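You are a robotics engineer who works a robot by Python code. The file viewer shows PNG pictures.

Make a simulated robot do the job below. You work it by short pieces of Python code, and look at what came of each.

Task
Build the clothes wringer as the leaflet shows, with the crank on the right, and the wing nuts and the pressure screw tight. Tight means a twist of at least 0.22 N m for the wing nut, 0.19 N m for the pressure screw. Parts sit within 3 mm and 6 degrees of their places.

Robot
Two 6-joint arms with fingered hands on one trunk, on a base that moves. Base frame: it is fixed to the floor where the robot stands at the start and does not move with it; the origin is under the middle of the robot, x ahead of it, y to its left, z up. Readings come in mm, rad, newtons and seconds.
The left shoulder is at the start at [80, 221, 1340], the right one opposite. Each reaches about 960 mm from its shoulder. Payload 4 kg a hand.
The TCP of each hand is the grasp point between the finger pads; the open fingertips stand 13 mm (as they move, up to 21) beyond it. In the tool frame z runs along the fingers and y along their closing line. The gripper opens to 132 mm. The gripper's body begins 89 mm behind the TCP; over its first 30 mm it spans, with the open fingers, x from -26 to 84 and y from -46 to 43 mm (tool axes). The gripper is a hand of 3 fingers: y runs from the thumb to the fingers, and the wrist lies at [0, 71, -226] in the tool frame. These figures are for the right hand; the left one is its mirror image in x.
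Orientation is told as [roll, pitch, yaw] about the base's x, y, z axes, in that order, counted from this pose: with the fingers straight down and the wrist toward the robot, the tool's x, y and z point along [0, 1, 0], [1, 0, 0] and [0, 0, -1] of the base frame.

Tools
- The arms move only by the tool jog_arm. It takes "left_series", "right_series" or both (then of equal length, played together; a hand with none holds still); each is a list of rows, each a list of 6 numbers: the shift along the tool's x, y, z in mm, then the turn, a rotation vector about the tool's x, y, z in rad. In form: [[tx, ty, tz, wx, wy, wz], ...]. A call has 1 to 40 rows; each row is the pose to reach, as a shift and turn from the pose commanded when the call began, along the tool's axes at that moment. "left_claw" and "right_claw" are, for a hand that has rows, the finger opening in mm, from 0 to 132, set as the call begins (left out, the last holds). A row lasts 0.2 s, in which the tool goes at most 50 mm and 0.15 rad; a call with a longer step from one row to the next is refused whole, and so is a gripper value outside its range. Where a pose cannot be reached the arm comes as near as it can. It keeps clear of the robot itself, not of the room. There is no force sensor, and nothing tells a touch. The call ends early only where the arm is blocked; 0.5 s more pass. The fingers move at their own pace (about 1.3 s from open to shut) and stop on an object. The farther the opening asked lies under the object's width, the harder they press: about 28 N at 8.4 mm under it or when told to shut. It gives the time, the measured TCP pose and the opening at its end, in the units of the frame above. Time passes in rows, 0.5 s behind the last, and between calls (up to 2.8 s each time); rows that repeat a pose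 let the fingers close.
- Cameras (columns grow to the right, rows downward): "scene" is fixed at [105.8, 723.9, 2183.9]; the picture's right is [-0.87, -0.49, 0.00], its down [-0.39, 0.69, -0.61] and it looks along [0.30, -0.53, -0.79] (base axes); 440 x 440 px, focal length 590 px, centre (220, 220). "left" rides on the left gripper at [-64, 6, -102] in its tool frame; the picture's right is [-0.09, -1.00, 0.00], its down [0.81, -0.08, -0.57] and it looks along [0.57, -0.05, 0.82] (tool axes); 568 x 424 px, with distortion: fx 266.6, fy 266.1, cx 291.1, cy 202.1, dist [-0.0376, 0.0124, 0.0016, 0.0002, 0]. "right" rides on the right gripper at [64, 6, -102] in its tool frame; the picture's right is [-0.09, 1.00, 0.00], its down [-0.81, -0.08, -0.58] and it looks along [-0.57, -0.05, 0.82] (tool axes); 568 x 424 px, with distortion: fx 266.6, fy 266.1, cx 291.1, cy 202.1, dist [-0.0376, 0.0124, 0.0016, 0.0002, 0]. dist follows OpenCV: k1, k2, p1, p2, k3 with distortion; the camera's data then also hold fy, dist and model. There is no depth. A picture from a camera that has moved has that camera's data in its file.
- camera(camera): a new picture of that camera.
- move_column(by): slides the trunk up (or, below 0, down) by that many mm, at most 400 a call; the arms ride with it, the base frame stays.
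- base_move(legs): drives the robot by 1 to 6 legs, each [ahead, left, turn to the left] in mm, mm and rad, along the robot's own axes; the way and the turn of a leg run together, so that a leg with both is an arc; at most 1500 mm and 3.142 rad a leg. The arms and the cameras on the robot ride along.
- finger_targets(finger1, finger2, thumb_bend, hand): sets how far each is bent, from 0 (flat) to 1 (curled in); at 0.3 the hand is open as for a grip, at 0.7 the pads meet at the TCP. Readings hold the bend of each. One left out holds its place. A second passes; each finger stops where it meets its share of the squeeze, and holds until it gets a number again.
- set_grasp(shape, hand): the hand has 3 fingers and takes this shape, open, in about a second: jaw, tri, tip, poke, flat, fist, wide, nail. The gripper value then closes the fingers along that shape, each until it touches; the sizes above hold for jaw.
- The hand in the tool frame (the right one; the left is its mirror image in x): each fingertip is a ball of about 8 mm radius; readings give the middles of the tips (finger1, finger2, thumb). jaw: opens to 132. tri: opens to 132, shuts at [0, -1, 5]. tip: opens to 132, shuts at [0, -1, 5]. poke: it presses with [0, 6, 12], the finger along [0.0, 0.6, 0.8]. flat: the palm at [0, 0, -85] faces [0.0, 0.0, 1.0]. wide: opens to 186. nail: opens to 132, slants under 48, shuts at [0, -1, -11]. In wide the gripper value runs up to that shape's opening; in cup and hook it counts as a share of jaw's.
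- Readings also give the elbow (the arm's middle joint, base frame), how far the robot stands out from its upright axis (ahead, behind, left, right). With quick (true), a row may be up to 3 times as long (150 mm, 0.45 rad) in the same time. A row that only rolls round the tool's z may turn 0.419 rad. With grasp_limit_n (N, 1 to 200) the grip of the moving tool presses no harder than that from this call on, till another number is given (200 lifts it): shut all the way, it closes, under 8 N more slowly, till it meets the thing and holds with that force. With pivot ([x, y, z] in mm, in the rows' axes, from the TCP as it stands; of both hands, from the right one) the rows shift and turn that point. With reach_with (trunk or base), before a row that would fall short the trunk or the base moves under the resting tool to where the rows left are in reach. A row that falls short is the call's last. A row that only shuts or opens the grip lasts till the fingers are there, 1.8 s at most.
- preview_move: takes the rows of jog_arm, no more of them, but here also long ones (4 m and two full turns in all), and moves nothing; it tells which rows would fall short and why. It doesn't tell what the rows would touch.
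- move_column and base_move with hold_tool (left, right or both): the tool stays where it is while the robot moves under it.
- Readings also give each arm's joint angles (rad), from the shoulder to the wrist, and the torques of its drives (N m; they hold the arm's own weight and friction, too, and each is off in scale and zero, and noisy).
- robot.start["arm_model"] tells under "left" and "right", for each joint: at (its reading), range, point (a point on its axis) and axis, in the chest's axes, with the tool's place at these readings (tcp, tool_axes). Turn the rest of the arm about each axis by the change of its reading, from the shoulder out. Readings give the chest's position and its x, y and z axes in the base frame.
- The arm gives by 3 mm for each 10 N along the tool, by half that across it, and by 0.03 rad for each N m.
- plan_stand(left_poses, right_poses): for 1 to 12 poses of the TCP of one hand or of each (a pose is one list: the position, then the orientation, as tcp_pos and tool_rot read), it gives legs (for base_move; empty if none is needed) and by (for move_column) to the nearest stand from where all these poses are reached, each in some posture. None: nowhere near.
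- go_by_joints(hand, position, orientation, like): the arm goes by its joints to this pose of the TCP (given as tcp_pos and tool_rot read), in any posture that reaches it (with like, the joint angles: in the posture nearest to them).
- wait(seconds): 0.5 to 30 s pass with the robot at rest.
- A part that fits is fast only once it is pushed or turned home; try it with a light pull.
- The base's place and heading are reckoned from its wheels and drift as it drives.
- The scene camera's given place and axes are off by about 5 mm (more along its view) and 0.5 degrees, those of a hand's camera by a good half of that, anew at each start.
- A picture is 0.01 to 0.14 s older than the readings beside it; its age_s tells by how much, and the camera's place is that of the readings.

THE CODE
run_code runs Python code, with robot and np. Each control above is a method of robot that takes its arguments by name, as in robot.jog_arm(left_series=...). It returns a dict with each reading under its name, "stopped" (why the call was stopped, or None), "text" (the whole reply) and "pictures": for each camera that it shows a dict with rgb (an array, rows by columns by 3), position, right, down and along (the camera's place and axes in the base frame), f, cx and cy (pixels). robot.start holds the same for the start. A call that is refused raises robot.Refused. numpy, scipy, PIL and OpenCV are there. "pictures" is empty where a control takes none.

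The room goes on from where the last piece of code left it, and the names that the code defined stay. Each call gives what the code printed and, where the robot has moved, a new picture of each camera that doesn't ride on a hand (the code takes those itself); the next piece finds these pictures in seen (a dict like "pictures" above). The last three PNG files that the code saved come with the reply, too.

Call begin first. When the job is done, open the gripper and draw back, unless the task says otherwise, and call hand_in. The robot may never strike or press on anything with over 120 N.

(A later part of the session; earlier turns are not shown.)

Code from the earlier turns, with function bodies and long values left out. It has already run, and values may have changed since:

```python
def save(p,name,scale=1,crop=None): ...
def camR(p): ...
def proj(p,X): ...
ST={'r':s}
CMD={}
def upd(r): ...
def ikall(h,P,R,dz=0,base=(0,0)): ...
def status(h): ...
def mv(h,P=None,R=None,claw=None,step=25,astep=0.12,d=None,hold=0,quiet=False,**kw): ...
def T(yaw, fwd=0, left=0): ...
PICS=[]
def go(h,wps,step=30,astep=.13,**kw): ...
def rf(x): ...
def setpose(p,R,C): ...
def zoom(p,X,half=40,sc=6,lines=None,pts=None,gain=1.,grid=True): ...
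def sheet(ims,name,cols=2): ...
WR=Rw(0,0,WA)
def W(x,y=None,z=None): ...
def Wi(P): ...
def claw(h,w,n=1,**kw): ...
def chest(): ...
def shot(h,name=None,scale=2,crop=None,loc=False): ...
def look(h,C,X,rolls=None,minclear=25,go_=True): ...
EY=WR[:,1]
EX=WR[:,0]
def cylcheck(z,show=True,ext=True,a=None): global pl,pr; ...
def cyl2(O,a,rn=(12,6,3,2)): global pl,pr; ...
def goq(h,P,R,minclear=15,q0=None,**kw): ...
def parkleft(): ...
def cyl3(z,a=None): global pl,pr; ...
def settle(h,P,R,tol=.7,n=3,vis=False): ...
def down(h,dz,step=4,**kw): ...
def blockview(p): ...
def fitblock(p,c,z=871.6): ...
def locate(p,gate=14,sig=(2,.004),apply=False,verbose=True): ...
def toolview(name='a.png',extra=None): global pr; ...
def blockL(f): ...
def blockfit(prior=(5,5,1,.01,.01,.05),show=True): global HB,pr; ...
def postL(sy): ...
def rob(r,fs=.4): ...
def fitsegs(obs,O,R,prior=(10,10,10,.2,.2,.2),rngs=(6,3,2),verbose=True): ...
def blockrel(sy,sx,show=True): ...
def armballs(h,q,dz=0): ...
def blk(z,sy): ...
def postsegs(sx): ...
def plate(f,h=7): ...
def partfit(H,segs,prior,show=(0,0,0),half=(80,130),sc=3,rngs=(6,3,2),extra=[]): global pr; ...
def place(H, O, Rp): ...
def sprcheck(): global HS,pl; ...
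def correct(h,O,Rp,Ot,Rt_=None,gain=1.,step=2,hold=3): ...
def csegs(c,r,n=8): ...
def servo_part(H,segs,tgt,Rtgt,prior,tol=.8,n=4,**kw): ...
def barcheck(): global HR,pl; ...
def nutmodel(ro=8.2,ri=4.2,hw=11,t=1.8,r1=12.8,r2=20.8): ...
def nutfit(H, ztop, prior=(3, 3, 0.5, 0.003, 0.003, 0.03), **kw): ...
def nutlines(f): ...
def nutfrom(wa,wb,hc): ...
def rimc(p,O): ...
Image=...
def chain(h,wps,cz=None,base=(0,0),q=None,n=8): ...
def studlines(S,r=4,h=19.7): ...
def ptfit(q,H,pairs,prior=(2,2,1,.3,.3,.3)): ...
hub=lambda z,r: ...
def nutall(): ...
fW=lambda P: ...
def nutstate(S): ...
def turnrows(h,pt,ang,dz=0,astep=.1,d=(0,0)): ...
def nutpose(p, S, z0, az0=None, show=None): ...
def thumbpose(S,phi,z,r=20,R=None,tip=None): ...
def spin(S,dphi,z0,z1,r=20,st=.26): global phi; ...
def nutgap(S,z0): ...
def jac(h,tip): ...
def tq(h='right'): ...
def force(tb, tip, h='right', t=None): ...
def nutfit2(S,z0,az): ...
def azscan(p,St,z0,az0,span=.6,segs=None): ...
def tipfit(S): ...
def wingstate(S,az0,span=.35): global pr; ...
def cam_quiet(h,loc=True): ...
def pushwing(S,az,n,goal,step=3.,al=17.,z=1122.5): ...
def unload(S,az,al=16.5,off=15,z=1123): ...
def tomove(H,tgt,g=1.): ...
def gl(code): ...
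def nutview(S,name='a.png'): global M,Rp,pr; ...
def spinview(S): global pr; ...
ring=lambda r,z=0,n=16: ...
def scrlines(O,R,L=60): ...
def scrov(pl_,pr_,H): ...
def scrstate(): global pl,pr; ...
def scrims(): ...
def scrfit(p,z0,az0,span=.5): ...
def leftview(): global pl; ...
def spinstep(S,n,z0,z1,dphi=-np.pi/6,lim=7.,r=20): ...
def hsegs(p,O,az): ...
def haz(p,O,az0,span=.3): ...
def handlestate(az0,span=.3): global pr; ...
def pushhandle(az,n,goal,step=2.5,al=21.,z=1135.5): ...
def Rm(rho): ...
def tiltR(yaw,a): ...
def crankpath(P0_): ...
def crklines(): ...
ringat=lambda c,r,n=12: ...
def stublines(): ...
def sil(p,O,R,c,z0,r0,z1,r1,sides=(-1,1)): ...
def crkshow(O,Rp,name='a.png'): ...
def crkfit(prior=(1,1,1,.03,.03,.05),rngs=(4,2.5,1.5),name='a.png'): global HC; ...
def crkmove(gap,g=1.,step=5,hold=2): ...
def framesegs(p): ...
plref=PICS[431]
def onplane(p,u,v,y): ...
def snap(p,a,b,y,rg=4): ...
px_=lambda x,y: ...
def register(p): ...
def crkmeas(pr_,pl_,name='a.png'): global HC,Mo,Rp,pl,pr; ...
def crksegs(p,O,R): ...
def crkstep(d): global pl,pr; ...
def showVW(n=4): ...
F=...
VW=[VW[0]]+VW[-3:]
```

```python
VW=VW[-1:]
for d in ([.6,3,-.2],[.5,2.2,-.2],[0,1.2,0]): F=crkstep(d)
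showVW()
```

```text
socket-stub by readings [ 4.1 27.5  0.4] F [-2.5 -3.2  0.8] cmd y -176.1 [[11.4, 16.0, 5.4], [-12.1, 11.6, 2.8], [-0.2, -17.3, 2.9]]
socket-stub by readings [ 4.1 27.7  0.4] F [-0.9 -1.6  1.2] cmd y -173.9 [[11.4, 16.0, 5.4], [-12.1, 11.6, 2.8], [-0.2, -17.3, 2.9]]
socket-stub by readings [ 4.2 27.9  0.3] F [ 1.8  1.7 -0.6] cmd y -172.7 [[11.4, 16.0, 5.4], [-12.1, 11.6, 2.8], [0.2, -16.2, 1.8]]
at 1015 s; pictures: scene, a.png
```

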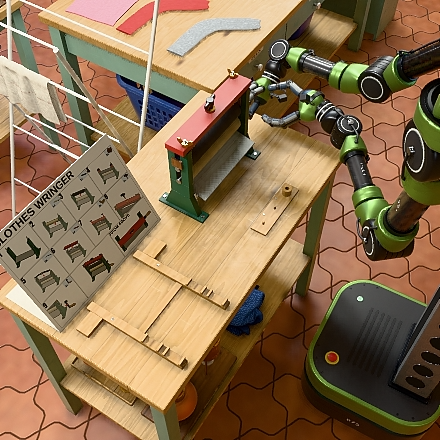

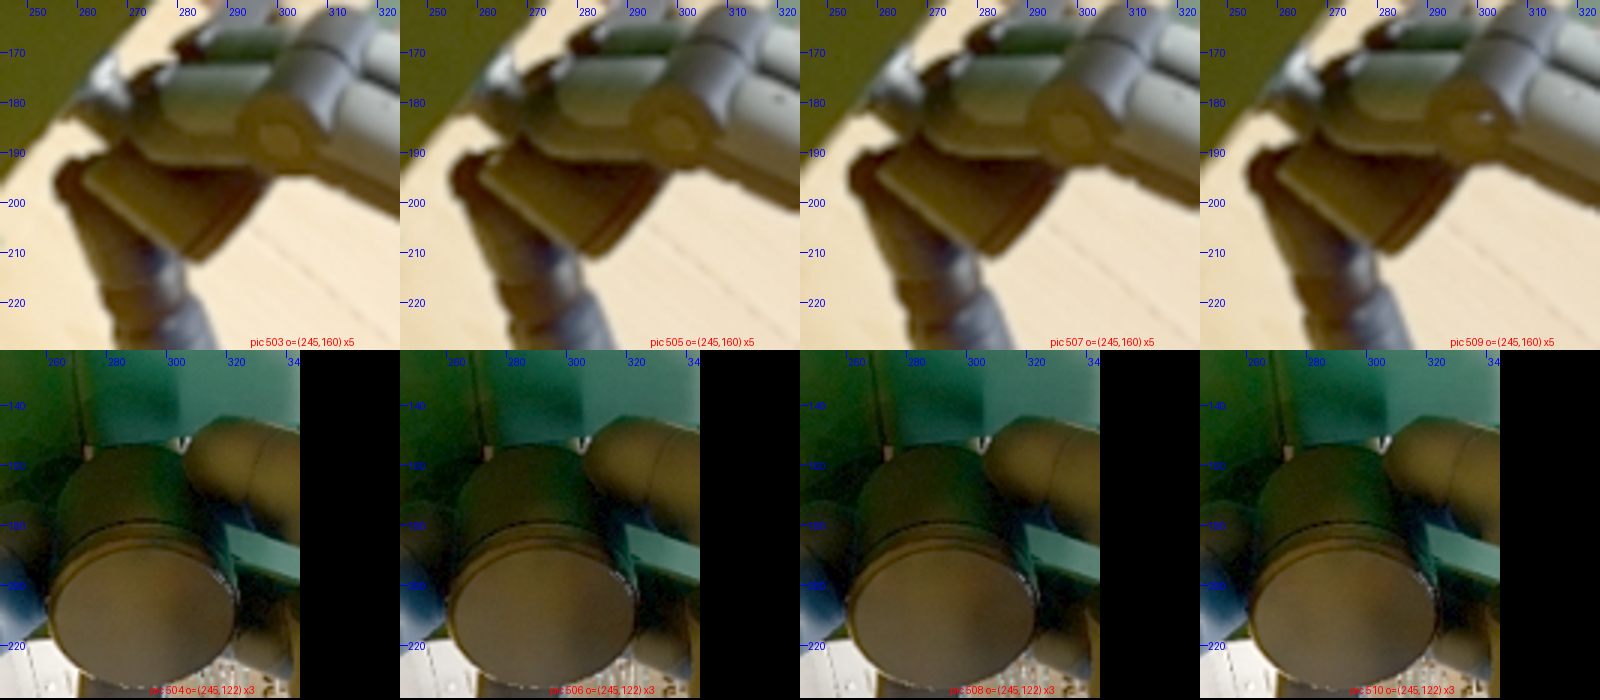

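```python
mv('right',d=-EY*.6,step=1,quiet=True)
claw('right',55,3); upd(robot.wait(seconds=1))
pl=shot('left','a.png'); pr=shot('right','b.png')
```

```text
claw 55 -> 54.4 [[11.9, 36.2, 4.8], [-11.8, 35.4, 5.3], [-0.1, -35.6, 3.5]] [0.53, 0.53, 0.54]
pic 511 [ 524.  -441.  1116.4]
pic 512 [ 636.9 -559.8  972.9]
at 1019 s; pictures: scene, a.png, b.png
```

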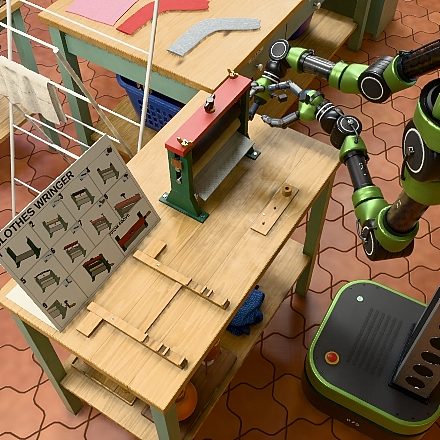

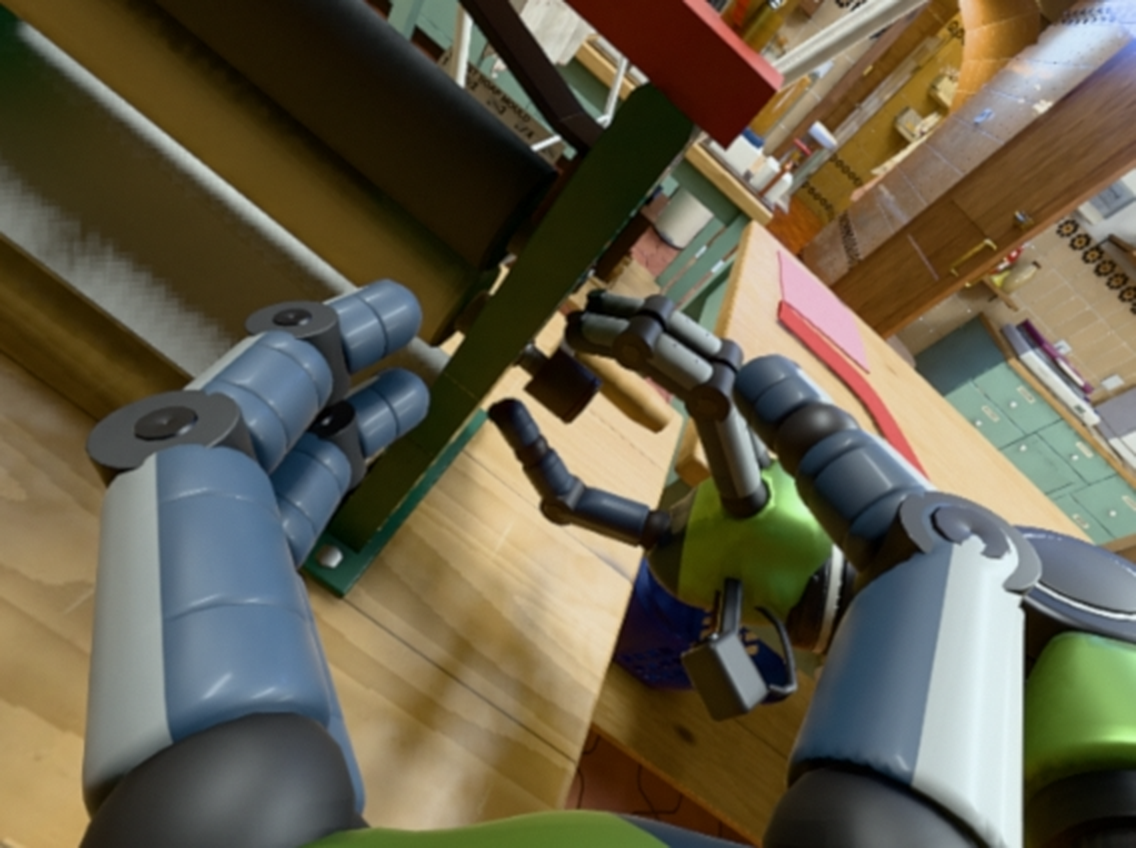

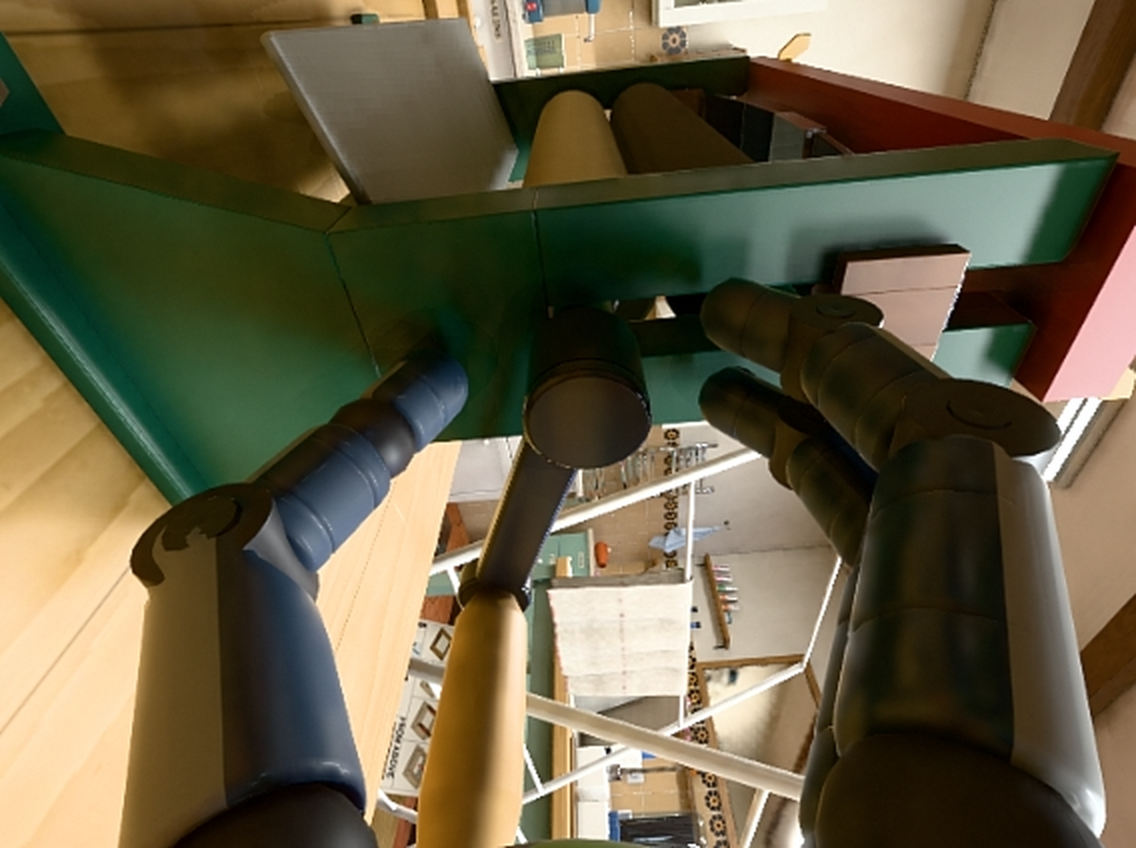

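```python
P,R=CMD['right']
go('right',[(P-EY*50,R),(P-EY*62-EX*90+[0,0,15],R)],step=14)
ims=[]
for i in range(3):
    pr=cam_quiet('right',False); ims.append(Image.fromarray(pr['rgb'])); upd(robot.wait(seconds=3))
sheet(ims,'a.png',3)
pl=shot('left'); setpose(pl,camR(plref),plref['position']); sheet([zoom(pl,(290,200),(70,60),7,gain=1.7,lines=stublines()[:3])],'b.png',1)
```

```text
[1022s] right P=[ 616.4 -522.   983.4] rpy=[-3.027 -1.55  -1.785] w=54.8 dP=[-1.4 -1.3 -0.3] dR=[-0.001 -0.003  0.   ] q=[ 0.36  0.32  0.    1.32  0.89 -1.82 -1.69] stop=None
pic 516 [ 523.9 -441.1 1116.4]
at 1031 s; pictures: scene, a.png, b.png
```

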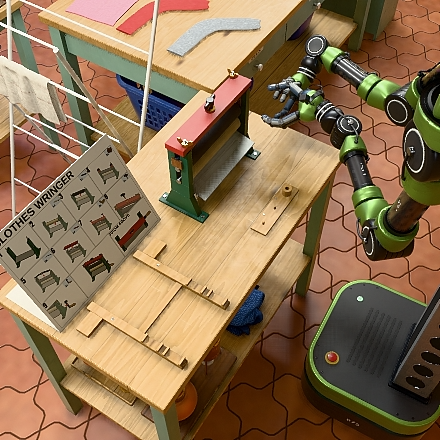

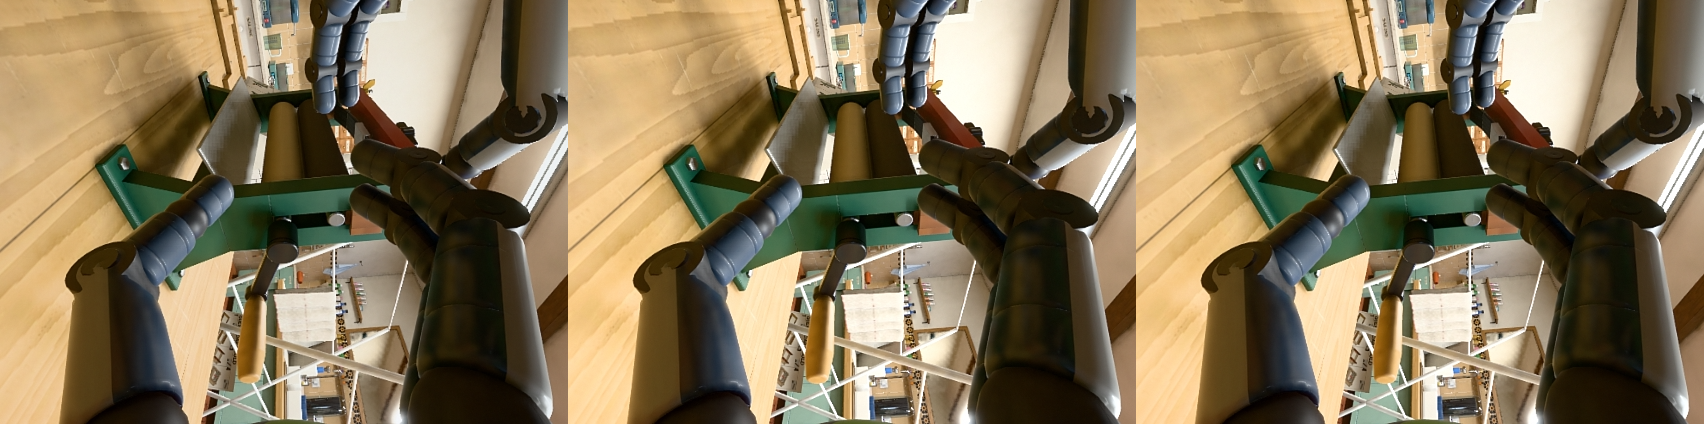

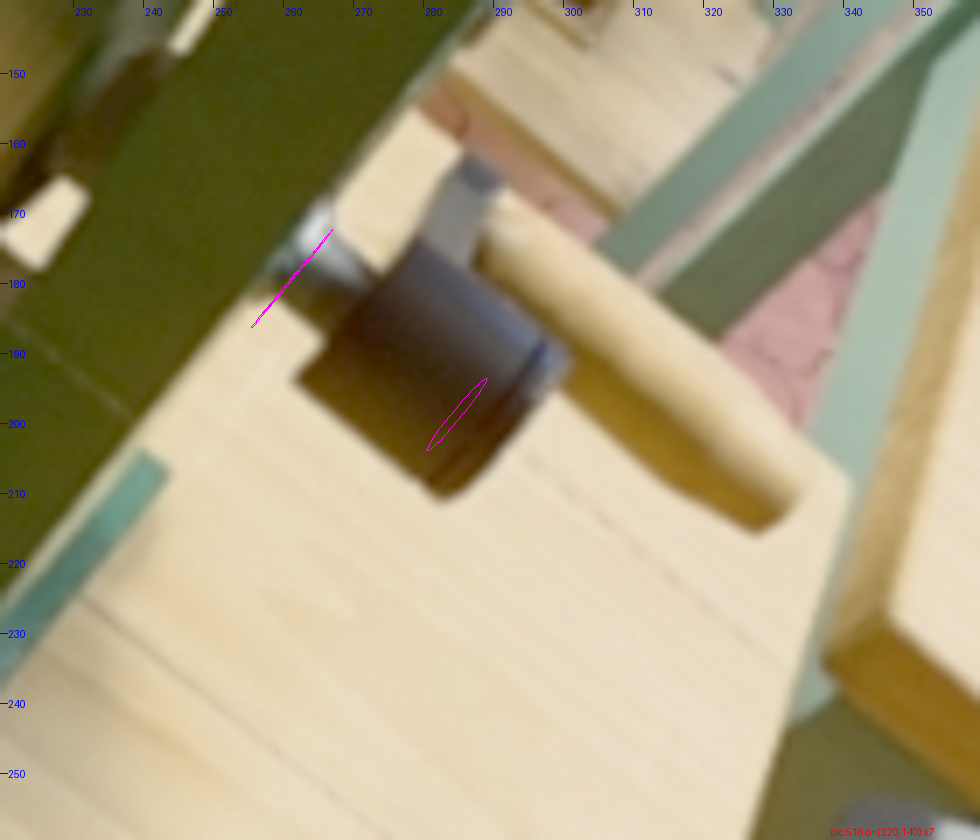

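```python
ea=WR@np.array([0,-1,0.]); eb=WR@np.array([.46,0,.89]); nrm=np.cross(ea,eb); Opan=W(32+.46*40,275,.89*40)
cand=[]
for p in PICS:
    v=Opan-p['position']; D=np.linalg.norm(v)
    if v@p['along']/D<.75: continue
    uv=proj(p,Opan)[0]
    if 40<uv[0]<528 and 30<uv[1]<394: cand.append((round(D/max(abs(v@nrm)/D,.05)**.5),p['id'],round(D),uv.round()))
print(sorted(cand)[:12])
ims=[]
for c_ in sorted(cand)[:6]:
    ims.append(zoom(c_[1],Opan,(100,70),3))
sheet(ims,'a.png',3)
```

```text
[(368, 4, 352, array([218., 194.])), (390, 121, 328, array([410., 132.])), (398, 418, 382, array([273., 391.])), (398, 419, 382, array([273., 391.])), (399, 1, 377, array([407., 271.])), (401, 3, 386, array([327., 217.])), (423, 29, 395, array([113., 140.])), (423, 30, 395, array([113., 140.])), (423, 31, 395, array([113., 140.])), (423, 32, 395, array([113., 140.])), (434, 120, 361, array([399., 122.])), (435, 5, 389, array([ 93., 214.]))]
at 1031 s; pictures: a.png
```

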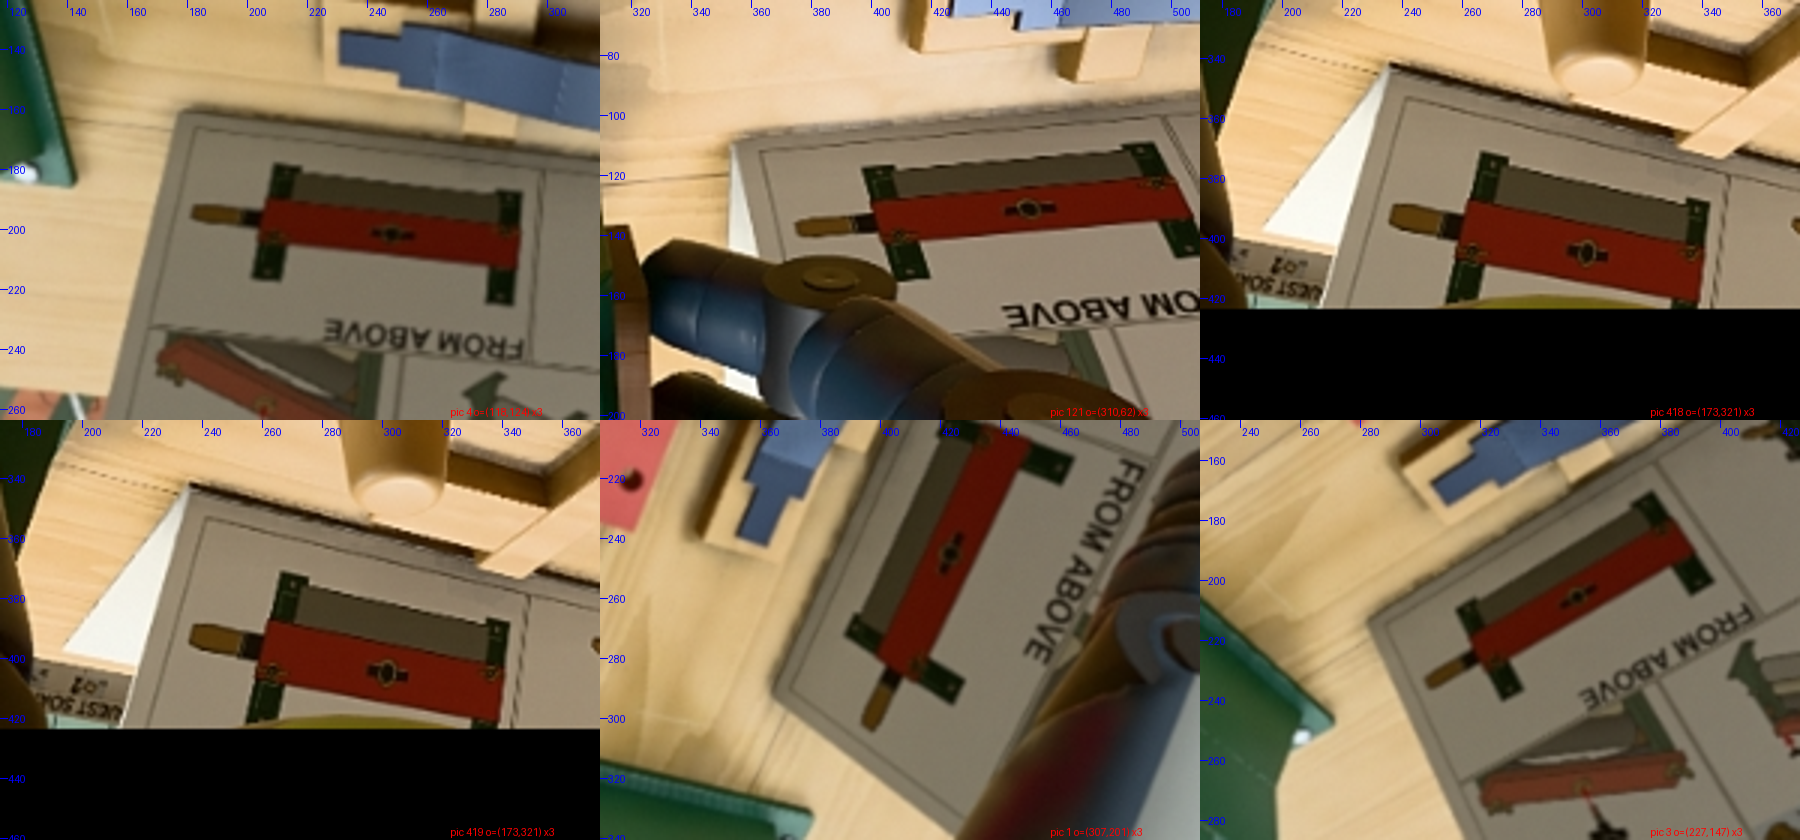

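```python
print(status('left')); print(status('right'))
import inspect
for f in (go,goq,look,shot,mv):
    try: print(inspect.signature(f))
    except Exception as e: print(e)
print(CMD)
```

```text
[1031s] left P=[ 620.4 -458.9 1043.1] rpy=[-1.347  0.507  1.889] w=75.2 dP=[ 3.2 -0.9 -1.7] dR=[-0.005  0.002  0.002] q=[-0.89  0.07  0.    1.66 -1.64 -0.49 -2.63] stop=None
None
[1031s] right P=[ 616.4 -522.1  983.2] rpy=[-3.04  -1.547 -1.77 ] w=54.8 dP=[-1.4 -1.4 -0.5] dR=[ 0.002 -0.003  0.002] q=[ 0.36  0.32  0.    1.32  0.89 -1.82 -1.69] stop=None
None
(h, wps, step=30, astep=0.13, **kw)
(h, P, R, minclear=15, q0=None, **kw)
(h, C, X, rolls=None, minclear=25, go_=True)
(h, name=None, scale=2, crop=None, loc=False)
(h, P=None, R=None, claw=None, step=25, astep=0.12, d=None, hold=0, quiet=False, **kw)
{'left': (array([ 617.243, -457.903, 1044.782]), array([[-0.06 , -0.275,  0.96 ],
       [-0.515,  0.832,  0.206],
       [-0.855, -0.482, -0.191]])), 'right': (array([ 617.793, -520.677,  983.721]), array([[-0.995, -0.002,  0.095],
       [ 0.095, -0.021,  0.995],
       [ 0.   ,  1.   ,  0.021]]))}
at 1031 s; pictures: none, as the robot has not moved
```

```python
go('left',[(CMD['left'][0]+np.array([-70,100,40]),None)])
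status('left')
```

```text
[1032s] left P=[ 550.7 -356.2 1084.4] rpy=[-1.349  0.505  1.887] w=75.2 dP=[ 3.5  1.7 -0.4] dR=[-0.002  0.001  0.001] q=[-0.86 -0.25  0.    2.09 -1.38 -0.46 -2.9 ] stop=None
[1032s] left P=[ 550.7 -356.2 1084.4] rpy=[-1.349  0.505  1.887] w=75.2 dP=[ 3.5  1.7 -0.4] dR=[-0.002  0.001  0.001] q=[-0.86 -0.25  0.    2.09 -1.38 -0.46 -2.9 ] stop=None
at 1032 s; pictures: scene
```

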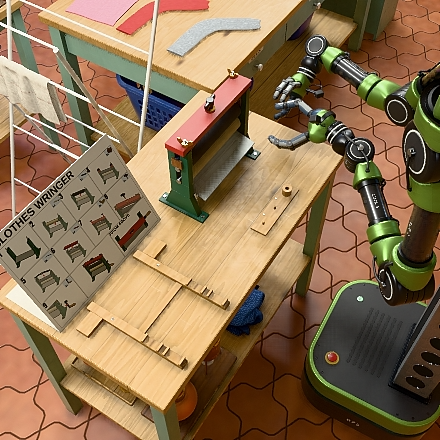

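```python
go('right',[(CMD['right'][0]+np.array([-50,-50,0]),None),(CMD['right'][0]+np.array([-90,-90,30]),None)])
shot('left'); shot('right')
```

```text
IK fail at 4 of 6 [ 541. -597. 1004.] [ 0.57  0.22  0.    1.5   0.9  -2.01 -1.75] 0.03
Traceback (most recent call last):
  File "code238", line 1, in <module>
    go('right',[(CMD['right'][0]+np.array([-50,-50,0]),None),(CMD['right'][0]+np.array([-90,-90,30]),None)])
    ~~^^^^^^^^^^^^^^^^^^^^^^^^^^^^^^^^^^^^^^^^^^^^^^^^^^^^^^^^^^^^^^^^^^^^^^^^^^^^^^^^^^^^^^^^^^^^^^^^^^^^^^
  File "code11", line 11, in go
    if not check(h,ps): raise RuntimeError('unreachable')
                        ^^^^^^^^^^^^^^^^^^^^^^^^^^^^^^^^^
RuntimeError: unreachable
at 1032 s; pictures: none, as the robot has not moved
```

```python
go('right',[(CMD['right'][0]+np.array([-50,-20,0]),None)])
shot('left'); shot('right')
```

```text
[1033s] right P=[ 569.  -541.3  984.1] rpy=[-3.01  -1.549 -1.801] w=54.8 dP=[ 1.2 -0.6  0.4] dR=[-0.    -0.003  0.001] q=[ 0.44  0.22  0.    1.46  0.89 -1.9  -1.71] stop=None
pic 517 [ 455.1 -338.9 1159.2]
pic 518 [ 494.7 -635.6  987.7]
at 1033 s; pictures: scene
```

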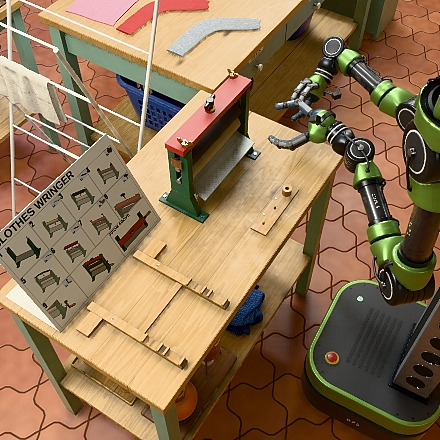

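```python
shot('left','fl.png'); shot('right','fr.png')
```

```text
pic 519 [ 455.1 -338.9 1159.2]
pic 520 [ 494.7 -635.6  987.7]
at 1033 s; pictures: fl.png, fr.png
```

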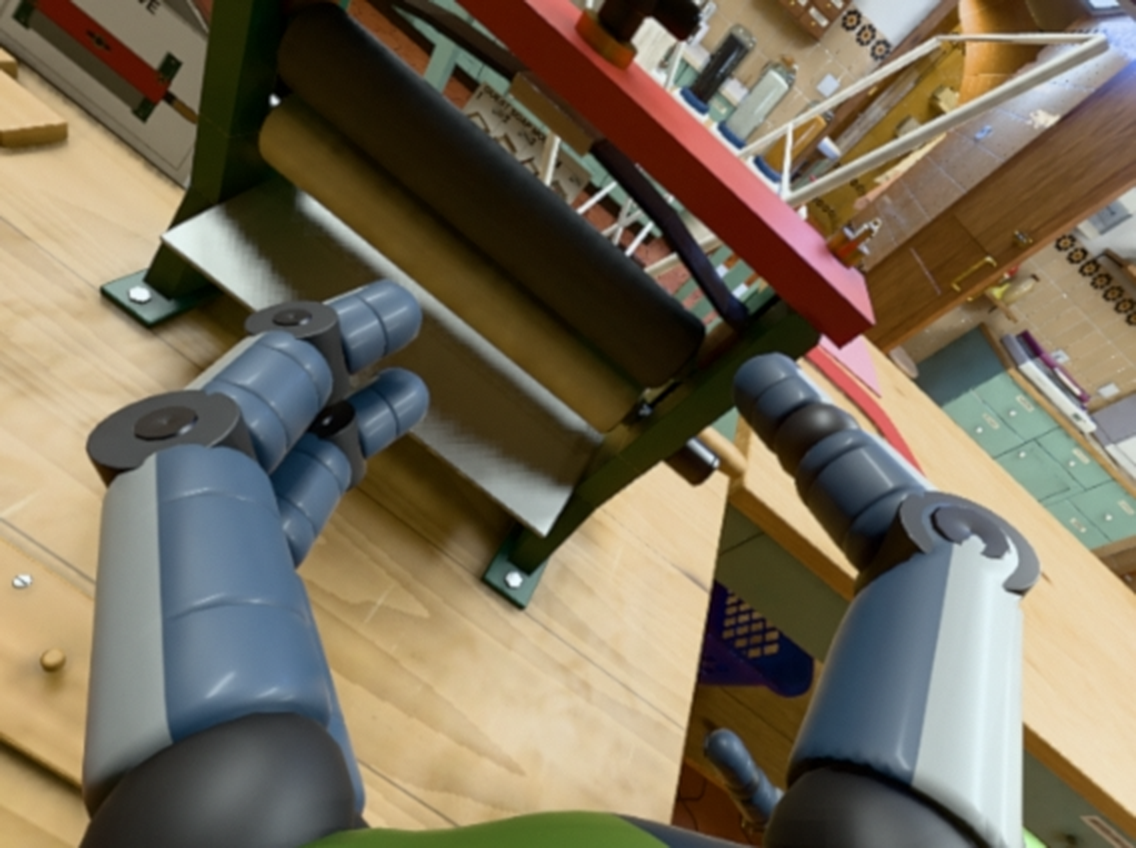

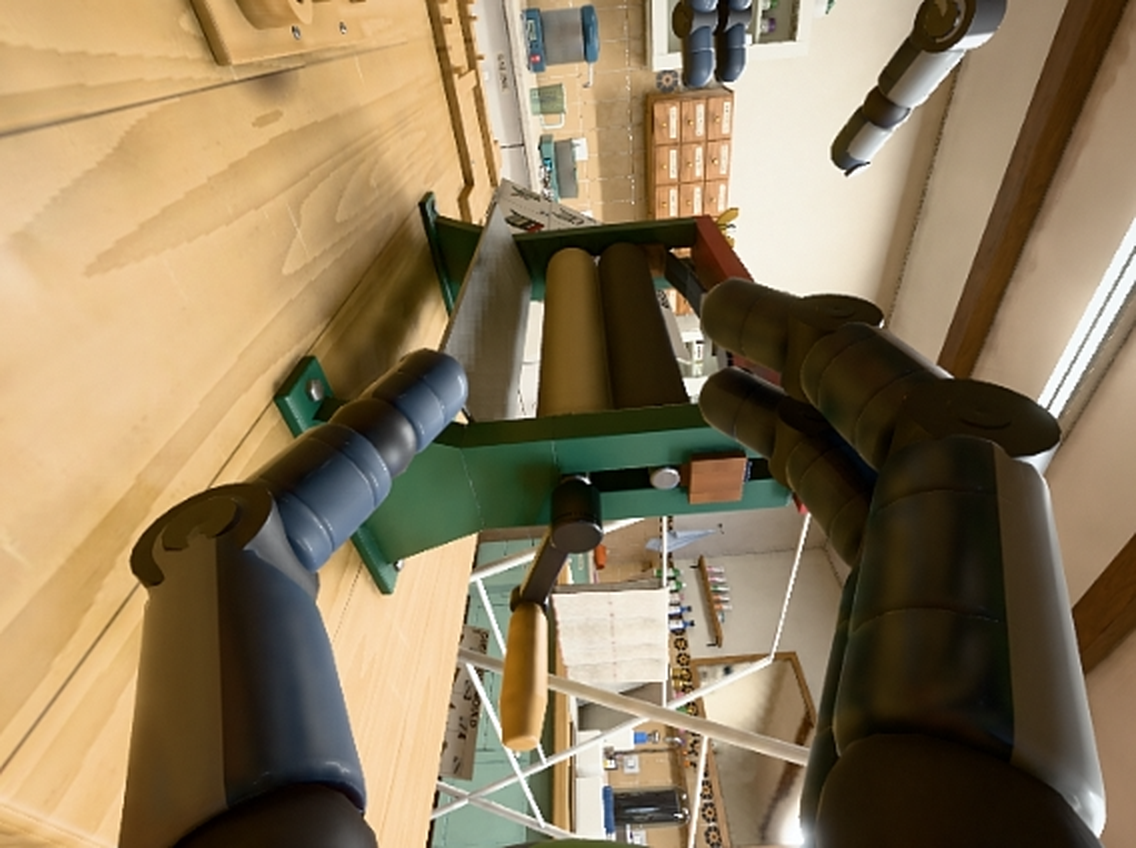

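```python
import types
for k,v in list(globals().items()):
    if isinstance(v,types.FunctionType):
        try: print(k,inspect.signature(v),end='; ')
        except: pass
print()
np.set_printoptions(precision=3,suppress=True)
print(T(0,0,0));print(T(0,0.3,0));print(T(0,0,0.3)); print(T(0.3,0,0))
print(PICS[520].keys())
print(WR)
```

```text
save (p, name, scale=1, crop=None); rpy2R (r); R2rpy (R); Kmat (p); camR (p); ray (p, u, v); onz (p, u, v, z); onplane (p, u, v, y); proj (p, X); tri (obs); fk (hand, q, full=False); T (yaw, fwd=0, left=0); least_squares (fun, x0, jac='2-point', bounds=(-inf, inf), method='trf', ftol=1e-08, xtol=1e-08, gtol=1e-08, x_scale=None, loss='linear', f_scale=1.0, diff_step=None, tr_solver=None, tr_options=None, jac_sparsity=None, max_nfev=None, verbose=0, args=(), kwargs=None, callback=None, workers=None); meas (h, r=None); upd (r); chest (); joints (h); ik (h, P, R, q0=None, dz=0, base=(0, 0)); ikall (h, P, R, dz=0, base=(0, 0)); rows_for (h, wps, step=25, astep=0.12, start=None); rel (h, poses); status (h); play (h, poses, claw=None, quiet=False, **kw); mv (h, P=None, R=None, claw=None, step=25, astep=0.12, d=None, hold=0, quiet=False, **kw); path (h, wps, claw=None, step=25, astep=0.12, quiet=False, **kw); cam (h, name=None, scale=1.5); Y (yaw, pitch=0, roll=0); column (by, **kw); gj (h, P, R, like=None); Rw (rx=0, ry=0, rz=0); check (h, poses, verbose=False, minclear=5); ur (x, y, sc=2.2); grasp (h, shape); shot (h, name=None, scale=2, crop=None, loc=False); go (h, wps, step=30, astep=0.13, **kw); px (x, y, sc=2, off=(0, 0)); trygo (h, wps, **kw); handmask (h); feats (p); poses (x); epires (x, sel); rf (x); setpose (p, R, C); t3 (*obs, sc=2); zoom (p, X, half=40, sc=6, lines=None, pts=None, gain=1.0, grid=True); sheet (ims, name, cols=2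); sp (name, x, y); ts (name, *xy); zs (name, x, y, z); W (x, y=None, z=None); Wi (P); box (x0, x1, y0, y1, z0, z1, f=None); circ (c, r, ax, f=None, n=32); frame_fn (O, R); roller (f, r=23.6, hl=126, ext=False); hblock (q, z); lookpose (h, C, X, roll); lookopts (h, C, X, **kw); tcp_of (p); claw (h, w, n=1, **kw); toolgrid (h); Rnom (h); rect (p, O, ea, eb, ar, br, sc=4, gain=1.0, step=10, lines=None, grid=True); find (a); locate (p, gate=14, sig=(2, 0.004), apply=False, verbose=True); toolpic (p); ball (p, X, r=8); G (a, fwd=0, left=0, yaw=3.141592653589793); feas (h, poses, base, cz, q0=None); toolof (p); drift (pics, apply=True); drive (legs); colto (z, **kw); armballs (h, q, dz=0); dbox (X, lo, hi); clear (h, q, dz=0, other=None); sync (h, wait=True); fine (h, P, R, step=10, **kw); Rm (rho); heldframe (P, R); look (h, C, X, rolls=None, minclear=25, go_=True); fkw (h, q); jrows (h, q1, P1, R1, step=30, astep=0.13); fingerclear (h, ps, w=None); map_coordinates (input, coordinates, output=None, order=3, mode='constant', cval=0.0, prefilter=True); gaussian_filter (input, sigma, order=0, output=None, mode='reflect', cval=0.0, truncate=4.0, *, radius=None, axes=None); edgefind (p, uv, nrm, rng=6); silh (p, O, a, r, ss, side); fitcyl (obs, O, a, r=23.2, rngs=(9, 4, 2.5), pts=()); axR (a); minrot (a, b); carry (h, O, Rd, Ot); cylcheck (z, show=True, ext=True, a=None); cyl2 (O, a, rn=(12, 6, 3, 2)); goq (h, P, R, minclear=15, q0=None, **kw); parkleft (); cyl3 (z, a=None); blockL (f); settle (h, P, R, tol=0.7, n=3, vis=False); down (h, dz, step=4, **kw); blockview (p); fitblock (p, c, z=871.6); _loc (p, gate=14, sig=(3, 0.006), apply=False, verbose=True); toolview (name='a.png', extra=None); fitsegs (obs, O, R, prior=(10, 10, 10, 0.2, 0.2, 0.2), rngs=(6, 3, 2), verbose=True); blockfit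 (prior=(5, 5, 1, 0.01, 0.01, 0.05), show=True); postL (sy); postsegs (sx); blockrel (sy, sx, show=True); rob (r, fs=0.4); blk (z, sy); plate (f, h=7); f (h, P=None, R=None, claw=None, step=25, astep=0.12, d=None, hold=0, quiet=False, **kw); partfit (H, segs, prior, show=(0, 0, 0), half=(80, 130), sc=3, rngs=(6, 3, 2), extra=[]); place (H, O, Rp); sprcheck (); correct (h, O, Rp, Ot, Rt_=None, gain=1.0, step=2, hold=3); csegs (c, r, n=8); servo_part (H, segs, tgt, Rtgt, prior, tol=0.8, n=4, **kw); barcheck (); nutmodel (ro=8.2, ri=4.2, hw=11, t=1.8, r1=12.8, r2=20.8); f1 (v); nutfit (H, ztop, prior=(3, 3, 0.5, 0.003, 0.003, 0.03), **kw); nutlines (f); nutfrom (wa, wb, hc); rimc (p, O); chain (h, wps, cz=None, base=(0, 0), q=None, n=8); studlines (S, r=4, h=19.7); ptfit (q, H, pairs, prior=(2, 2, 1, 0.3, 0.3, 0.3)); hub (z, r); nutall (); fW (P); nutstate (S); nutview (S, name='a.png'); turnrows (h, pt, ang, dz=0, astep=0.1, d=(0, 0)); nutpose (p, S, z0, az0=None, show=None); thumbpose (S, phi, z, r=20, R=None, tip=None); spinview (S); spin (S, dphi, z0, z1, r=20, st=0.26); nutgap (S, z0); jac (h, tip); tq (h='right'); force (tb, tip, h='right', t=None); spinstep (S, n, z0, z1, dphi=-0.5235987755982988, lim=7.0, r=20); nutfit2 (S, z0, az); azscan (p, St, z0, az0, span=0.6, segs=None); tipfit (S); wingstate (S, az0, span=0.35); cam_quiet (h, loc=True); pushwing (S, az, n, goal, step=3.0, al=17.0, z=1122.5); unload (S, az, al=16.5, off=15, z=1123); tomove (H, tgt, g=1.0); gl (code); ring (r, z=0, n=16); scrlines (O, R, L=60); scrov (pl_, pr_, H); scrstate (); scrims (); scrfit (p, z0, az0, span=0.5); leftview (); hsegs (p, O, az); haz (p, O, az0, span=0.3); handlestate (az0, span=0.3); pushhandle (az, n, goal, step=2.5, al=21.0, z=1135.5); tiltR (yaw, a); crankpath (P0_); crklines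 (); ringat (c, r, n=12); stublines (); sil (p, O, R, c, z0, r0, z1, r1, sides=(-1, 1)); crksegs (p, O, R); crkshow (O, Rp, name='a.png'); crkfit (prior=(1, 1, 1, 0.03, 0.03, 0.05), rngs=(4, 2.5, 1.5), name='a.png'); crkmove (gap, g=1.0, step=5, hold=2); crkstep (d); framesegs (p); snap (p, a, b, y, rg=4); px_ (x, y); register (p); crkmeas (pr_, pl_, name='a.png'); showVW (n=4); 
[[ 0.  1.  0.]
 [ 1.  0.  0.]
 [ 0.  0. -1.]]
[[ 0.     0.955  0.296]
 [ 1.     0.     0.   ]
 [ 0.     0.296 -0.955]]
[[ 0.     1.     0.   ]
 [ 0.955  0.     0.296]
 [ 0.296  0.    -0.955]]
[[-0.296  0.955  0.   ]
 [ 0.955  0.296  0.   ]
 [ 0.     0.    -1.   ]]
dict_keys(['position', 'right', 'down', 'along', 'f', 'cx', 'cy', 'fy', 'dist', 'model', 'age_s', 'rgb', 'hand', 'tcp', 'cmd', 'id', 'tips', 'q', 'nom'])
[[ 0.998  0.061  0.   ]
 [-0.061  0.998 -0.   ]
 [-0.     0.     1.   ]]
at 1033 s; pictures: none, as the robot has not moved
```

```python
p=PICS[520]
print(np.array(p['position']), Wi(np.array(p['position'])))
L=crklines(); print(len(L)); 
for l in L: 
    l=np.array(l); print(l.shape, l.min(0), l.max(0))
save(p,'a.png',scale=5,crop=(220,210,340,400))
```

```text
[ 494.744 -635.634  987.722] [-201.24  -357.5    147.722]
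9
(33, 3) [-12.2 -12.2   0. ] [12.2 12.2  0. ]
(33, 3) [-13. -13.  -1.] [13. 13. -1.]
(33, 3) [-13.    -13.    -25.558] [ 13.     13.    -25.558]
(33, 3) [ 79.3   -11.    -15.558] [101.3    11.    -15.558]
(33, 3) [ 79.3   -11.    -25.558] [101.3    11.    -25.558]
(33, 3) [82.3   -8.    58.128] [98.3    8.    58.128]
(33, 3) [ 79.8 -10.5  38. ] [100.8  10.5  38. ]
(2, 3) [ 10.      7.    -16.558] [ 81.3     8.    -16.558]
(2, 3) [ 10.     -8.    -16.558] [ 81.3    -7.    -16.558]
at 1033 s; pictures: a.png
```

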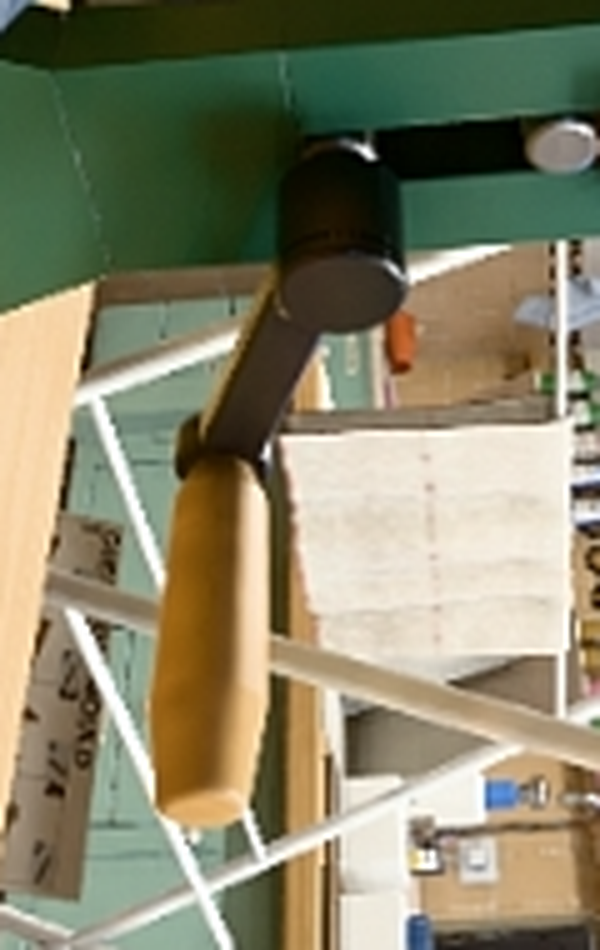

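```python
hubc=W(0,-191.6,130)
print(proj(p,hubc))
for a in (-0.3,-0.4,-0.5,-0.6,-0.7):
    print(a,proj(p,W(90.3*np.cos(a),-249.7,130+90.3*np.sin(a))),proj(p,W(90.3*np.cos(a),-176,130+90.3*np.sin(a))))
print(chest())
```

```text
[[288.748 266.84 ]]
-0.3 [[271.254 371.635]] [[273.561 304.553]]
-0.4 [[262.253 370.856]] [[266.187 303.593]]
-0.5 [[253.353 369.694]] [[258.92  302.206]]
-0.6 [[244.592 368.143]] [[251.801 300.391]]
-0.7 [[236.014 366.202]] [[244.873 298.149]]
(array([  47.808, -352.493, 1410.   ]), array([[ 1.   , -0.005,  0.002],
       [ 0.005,  1.   , -0.001],
       [-0.002,  0.001,  1.   ]]))
at 1033 s; pictures: none, as the robot has not moved
```

```python
yw=np.arctan2(WR[1,0],WR[0,0]); print(yw)
r=ST['r']; print([k for k in r.keys()])
for k in r:
    if 'tip' in k or 'finger' in k: print(k,r[k])
for yaw in (yw,yw+np.pi):
  for lf in (0.4,0.6):
    for fw in (0,0.25):
        R=T(yaw,fw,lf)
        print(round(yaw,2),lf,fw,R[:,2])
        for P in (W(50,-225,160),W(45,-225,105),W(-25,-225,45)):
            s=ikall('right',P,R)
            print('   ',[np.round(x[0] if isinstance(x,tuple) else x,2) for x in s][:3])
```

```text
-0.0607
['stopped', 'text', 'clock', 'left_tcp_pos', 'left_tool_rot', 'left_width', 'left_shape', 'left_bend', 'left_fingertips', 'left_joint angles', 'left_joint torques', 'left_elbow', 'right_tcp_pos', 'right_tool_rot', 'right_width', 'right_shape', 'right_bend', 'right_fingertips', 'right_joint angles', 'right_joint torques', 'right_elbow', "right joints allow a turn about the tool's z of", 'trunk travel left (down, up)', 'robot x, y, heading', 'stands out', 'chest position', 'chest axes', 'pictures']
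left_fingertips [[-11.5, 45.5, 6.0], [12.3, 45.6, 4.4], [-0.1, -46.3, 5.0]]
right_fingertips [[11.9, 36.2, 4.8], [-11.8, 35.4, 5.3], [-0.1, -35.6, 3.5]]
-0.06 0.4 0 [ 0.     0.389 -0.921]
    []
    []
    []
-0.06 0.4 0.25 [ 0.241  0.385 -0.891]
    []
    []
    []
-0.06 0.6 0 [ 0.     0.565 -0.825]
    []
    []
    []
-0.06 0.6 0.25 [ 0.233  0.559 -0.796]
    []
    []
    []
3.08 0.4 0 [ 0.     0.389 -0.921]
    [array([ 0.06,  0.55,  0.  ,  1.42,  0.31, -1.27, -2.97]), array([ 0.06,  0.55,  0.  ,  1.42, -2.83,  1.27,  0.17])]
    [array([ 0.06,  0.5 ,  0.  ,  1.34, -2.81,  1.15,  0.13])]
    [array([ 0.06,  0.28,  0.  ,  1.49, -2.8 ,  1.09,  0.11])]
3.08 0.4 0.25 [ 0.241  0.385 -0.891]
    [array([ 0.05,  0.39,  0.  ,  1.6 ,  0.31, -1.05, -2.99]), array([ 0.05,  0.39,  0.  ,  1.6 , -2.83,  1.05,  0.15])]
    [array([ 0.05,  0.34,  0.  ,  1.51, -2.8 ,  0.92,  0.1 ])]
    [array([ 0.05,  0.13,  0.  ,  1.62, -2.77,  0.82,  0.06])]
3.08 0.6 0 [ 0.     0.565 -0.825]
    [array([ 0.13,  0.55,  0.  ,  1.37,  0.53, -1.23, -2.98]), array([ 0.13,  0.55,  0.  ,  1.37, -2.61,  1.23,  0.16])]
    [array([ 0.13,  0.51,  0.  ,  1.27, -2.58,  1.11,  0.08])]
    [array([ 0.14,  0.29,  0.  ,  1.43, -2.56,  1.07,  0.04])]
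3.08 0.6 0.25 [ 0.233  0.559 -0.796]
    [array([ 0.13,  0.39,  0.  ,  1.55, -2.59,  1.01,  0.12])]
    [array([ 0.13,  0.35,  0.  ,  1.45, -2.53,  0.89,  0.02])]
    [array([ 0.14,  0.15,  0.  ,  1.55, -2.47,  0.82, -0.07])]
at 1033 s; pictures: none, as the robot has not moved
```

```python
for yaw in (2.6,2.8,3.3,3.5):
  for lf,fw in ((0.4,0.1),(0.5,0.0)):
        R=T(yaw,fw,lf)
        print(round(yaw,2),lf,fw,R[:,2],R[:,1])
        for P in (W(40,-225,180),W(40,-225,105),W(-35,-225,40)):
            s=ikall('right',P,R)
            print('   ',[np.round(x,2) for x in s][:3])
print([ (j['range']) for j in robot.start['arm_model']['right']['joints']] if 'joints' in robot.start['arm_model']['right'] else robot.start['arm_model']['right'].keys())
```

```text
2.6 0.4 0.1 [ 0.097  0.389 -0.916] [-0.863  0.492  0.117]
Traceback (most recent call last):
  File "code245", line 7, in <module>
    print('   ',[np.round(x,2) for x in s][:3])
                 ~~~~~~~~^^^^^
ValueError: setting an array element with a sequence. The requested array has an inhomogeneous shape after 1 dimensions. The detected shape was (2,) + inhomogeneous part.
at 1033 s; pictures: none, as the robot has not moved
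```

```python
for yaw in (2.6,2.8,3.3,3.5):
  for lf,fw in ((0.4,0.1),):
        R=T(yaw,fw,lf)
        print(round(yaw,2),lf,fw,R[:,2],R[:,1])
        for P in (W(40,-225,180),W(40,-225,105),W(-35,-225,40)):
            s=ikall('right',P,R)
            print('   ',[np.round(x[0],2) for x in s][:3])
m=robot.start['arm_model']['right']; print(m.keys() if isinstance(m,dict) else m)
```

```text
2.6 0.4 0.1 [ 0.097  0.389 -0.916] [-0.863  0.492  0.117]
    [array([ 0.  ,  0.52,  0.  ,  1.56, -0.02, -1.4 , -2.46])]
    [array([ 0.  ,  0.45,  0.  ,  1.43, -0.02, -1.21, -2.45])]
    [array([-0.01,  0.22,  0.  ,  1.58, -0.03, -1.12, -2.44])]
2.8 0.4 0.1 [ 0.097  0.389 -0.916] [-0.944  0.327  0.039]
    [array([ 0.02,  0.5 ,  0.  ,  1.58,  0.1 , -1.32, -2.65])]
    [array([ 0.02,  0.44,  0.  ,  1.44,  0.11, -1.13, -2.68])]
    [array([ 0.02,  0.2 ,  0.  ,  1.59,  0.11, -1.04, -2.68])]
3.3 0.4 0.1 [ 0.097  0.389 -0.916] [-0.98  -0.126 -0.157]
    [array([ 0.08,  0.48,  0.  ,  1.56, -2.67,  1.24, -0.06])]
    [array([ 0.08,  0.43,  0.  ,  1.42, -2.63,  1.07, -0.16]), array([ 0.08,  0.43,  0.  ,  1.42,  0.52, -1.07,  2.98])]
    [array([ 0.09,  0.2 ,  0.  ,  1.56, -2.6 ,  0.99, -0.21]), array([ 0.09,  0.2 ,  0.  ,  1.56,  0.55, -0.99,  2.93])]
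3.5 0.4 0.1 [ 0.097  0.389 -0.916] [-0.925 -0.305 -0.227]
    [array([ 0.11,  0.49,  0.  ,  1.53, -2.51,  1.25, -0.28]), array([ 0.11,  0.49,  0.  ,  1.53,  0.63, -1.25,  2.86])]
    [array([ 0.11,  0.44,  0.  ,  1.38, -2.46,  1.1 , -0.41]), array([ 0.11,  0.44,  0.  ,  1.39,  0.68, -1.1 ,  2.73])]
    [array([ 0.11,  0.21,  0.  ,  1.53, -2.43,  1.03, -0.48]), array([ 0.11,  0.21,  0.  ,  1.53,  0.71, -1.03,  2.66])]
dict_keys(['at', 'range', 'point', 'axis', 'slides', 'tcp', 'tool_axes'])
at 1033 s; pictures: none, as the robot has not moved
```

```python
Rk=T(2.8,0.1,0.4)
claw('right',90,2)
go('left',[(CMD['left'][0]+np.array([-30,90,0]),None)])
go('right',[(CMD['right'][0]+np.array([0,0,70]),None)])
goq('right',[600,-560,1060],Rk)
print(ST['r']['right_fingertips'])
```

```text
claw 90 -> 90.4 [[12.0, 52.0, 5.9], [-11.9, 53.2, 6.5], [-0.2, -54.5, 4.1]] [0.43, 0.43, 0.43]
[1036s] left P=[ 520.1 -267.4 1085.2] rpy=[-1.347  0.506  1.886] w=75.2 dP=[2.8 0.5 0.4] dR=[-0.004  0.002 -0.001] q=[-0.68 -0.49  0.    2.26 -1.44 -0.28 -2.79] stop=None
IK fail at 2 of 3 [ 568. -541. 1054.] [ 0.44  0.23  0.    1.63  0.95 -2.01 -1.54] 0.01
Traceback (most recent call last):
  File "code247", line 4, in <module>
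    go('right',[(CMD['right'][0]+np.array([0,0,70]),None)])
    ~~^^^^^^^^^^^^^^^^^^^^^^^^^^^^^^^^^^^^^^^^^^^^^^^^^^^^^
  File "code11", line 11, in go
    if not check(h,ps): raise RuntimeError('unreachable')
                        ^^^^^^^^^^^^^^^^^^^^^^^^^^^^^^^^^
RuntimeError: unreachable
at 1036 s; pictures: scene
```

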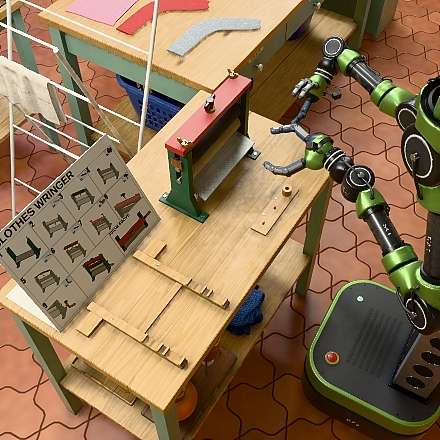

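```python
go('right',[(np.array([590,-550,1030.]),Rk)])
```

```text
[1039s] right P=[ 589.8 -551.  1031. ] rpy=[-0.409 -0.035  2.803] w=90.5 dP=[-0.2 -1.   1. ] dR=[-0.003 -0.003 -0.001] q=[ 0.12  0.14  0.    2.14  0.16 -1.54 -2.7 ] stop=None
at 1039 s; pictures: scene
```

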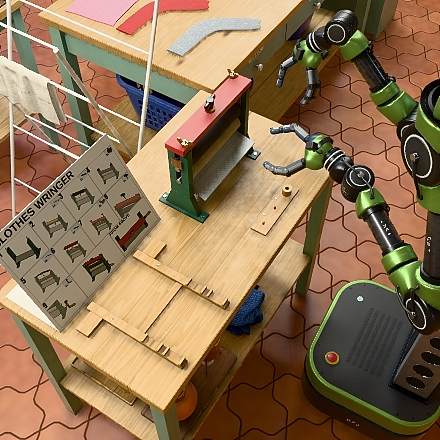

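```python
claw('right',50,2)
tt=np.array(ST['r']['right_fingertips'][2]); print(tt)
def tpose(x,y,z): return W(x,y,z)-Rk@tt
go('right',[(tpose(0,-270,190),None),(tpose(95,-250,175),None),(tpose(95,-234,145),None)],step=20)
p=shot('right',loc=True)
p=PICS[max(PICS)]
def crankat(a):
    c=lambda y,r,x0,z0: np.array([W(x0+r*np.cos(t),y,z0+r*np.sin(t)) for t in np.linspace(0,2*np.pi,25)])
    hx,hz=90.3*np.cos(a),130+90.3*np.sin(a)
    return [c(-191.6,13,0,130),c(-249.7,8,hx,hz),c(-229.6,10.5,hx,hz),c(-176,11,hx,hz)]
def crkover(p,a,name='a.png'):
    import cv2
    from PIL import Image
    im=cv2.resize(np.ascontiguousarray(p['rgb']),None,fx=2,fy=2,interpolation=cv2.INTER_CUBIC)
    for l in crankat(a):
        uv=(proj(p,l)+0.5)*2-0.5
        cv2.polylines(im,[np.round(uv).astype(np.int32)],False,(0,255,255),1,cv2.LINE_AA)
    Image.fromarray(im).save(name)
crkover(p,-0.42)
```

```text
claw 50 -> 49.6 [[12.2, 33.0, 5.0], [-12.8, 32.8, 5.6], [0.5, -34.9, 3.6]] [0.55, 0.55, 0.55]
[  0.5 -34.9   3.6]
[1044s] right P=[ 763.9 -521.6  989.5] rpy=[-0.408 -0.037  2.801] w=49.7 dP=[-0.9 -1.7 -0.3] dR=[-0.003 -0.001 -0.003] q=[ 0.03  0.51  0.    1.46  0.11 -1.22 -2.67] stop=None
locate pic 521: n=16/27 near=4 dC=[-0.6  0.5 -1.1] dR(mrad)=[-1.1 -1.7 -0.3] sd=[0.9 0.7 1.1 2.1 1.  1.3]
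pic 521 [ 726.7 -614.7 1055.5]
Traceback (most recent call last):
  File "code249", line 6, in <module>
    p=PICS[max(PICS)]
           ~~~^^^^^^
TypeError: '>' not supported between instances of 'dict' and 'dict'
at 1044 s; pictures: scene
```

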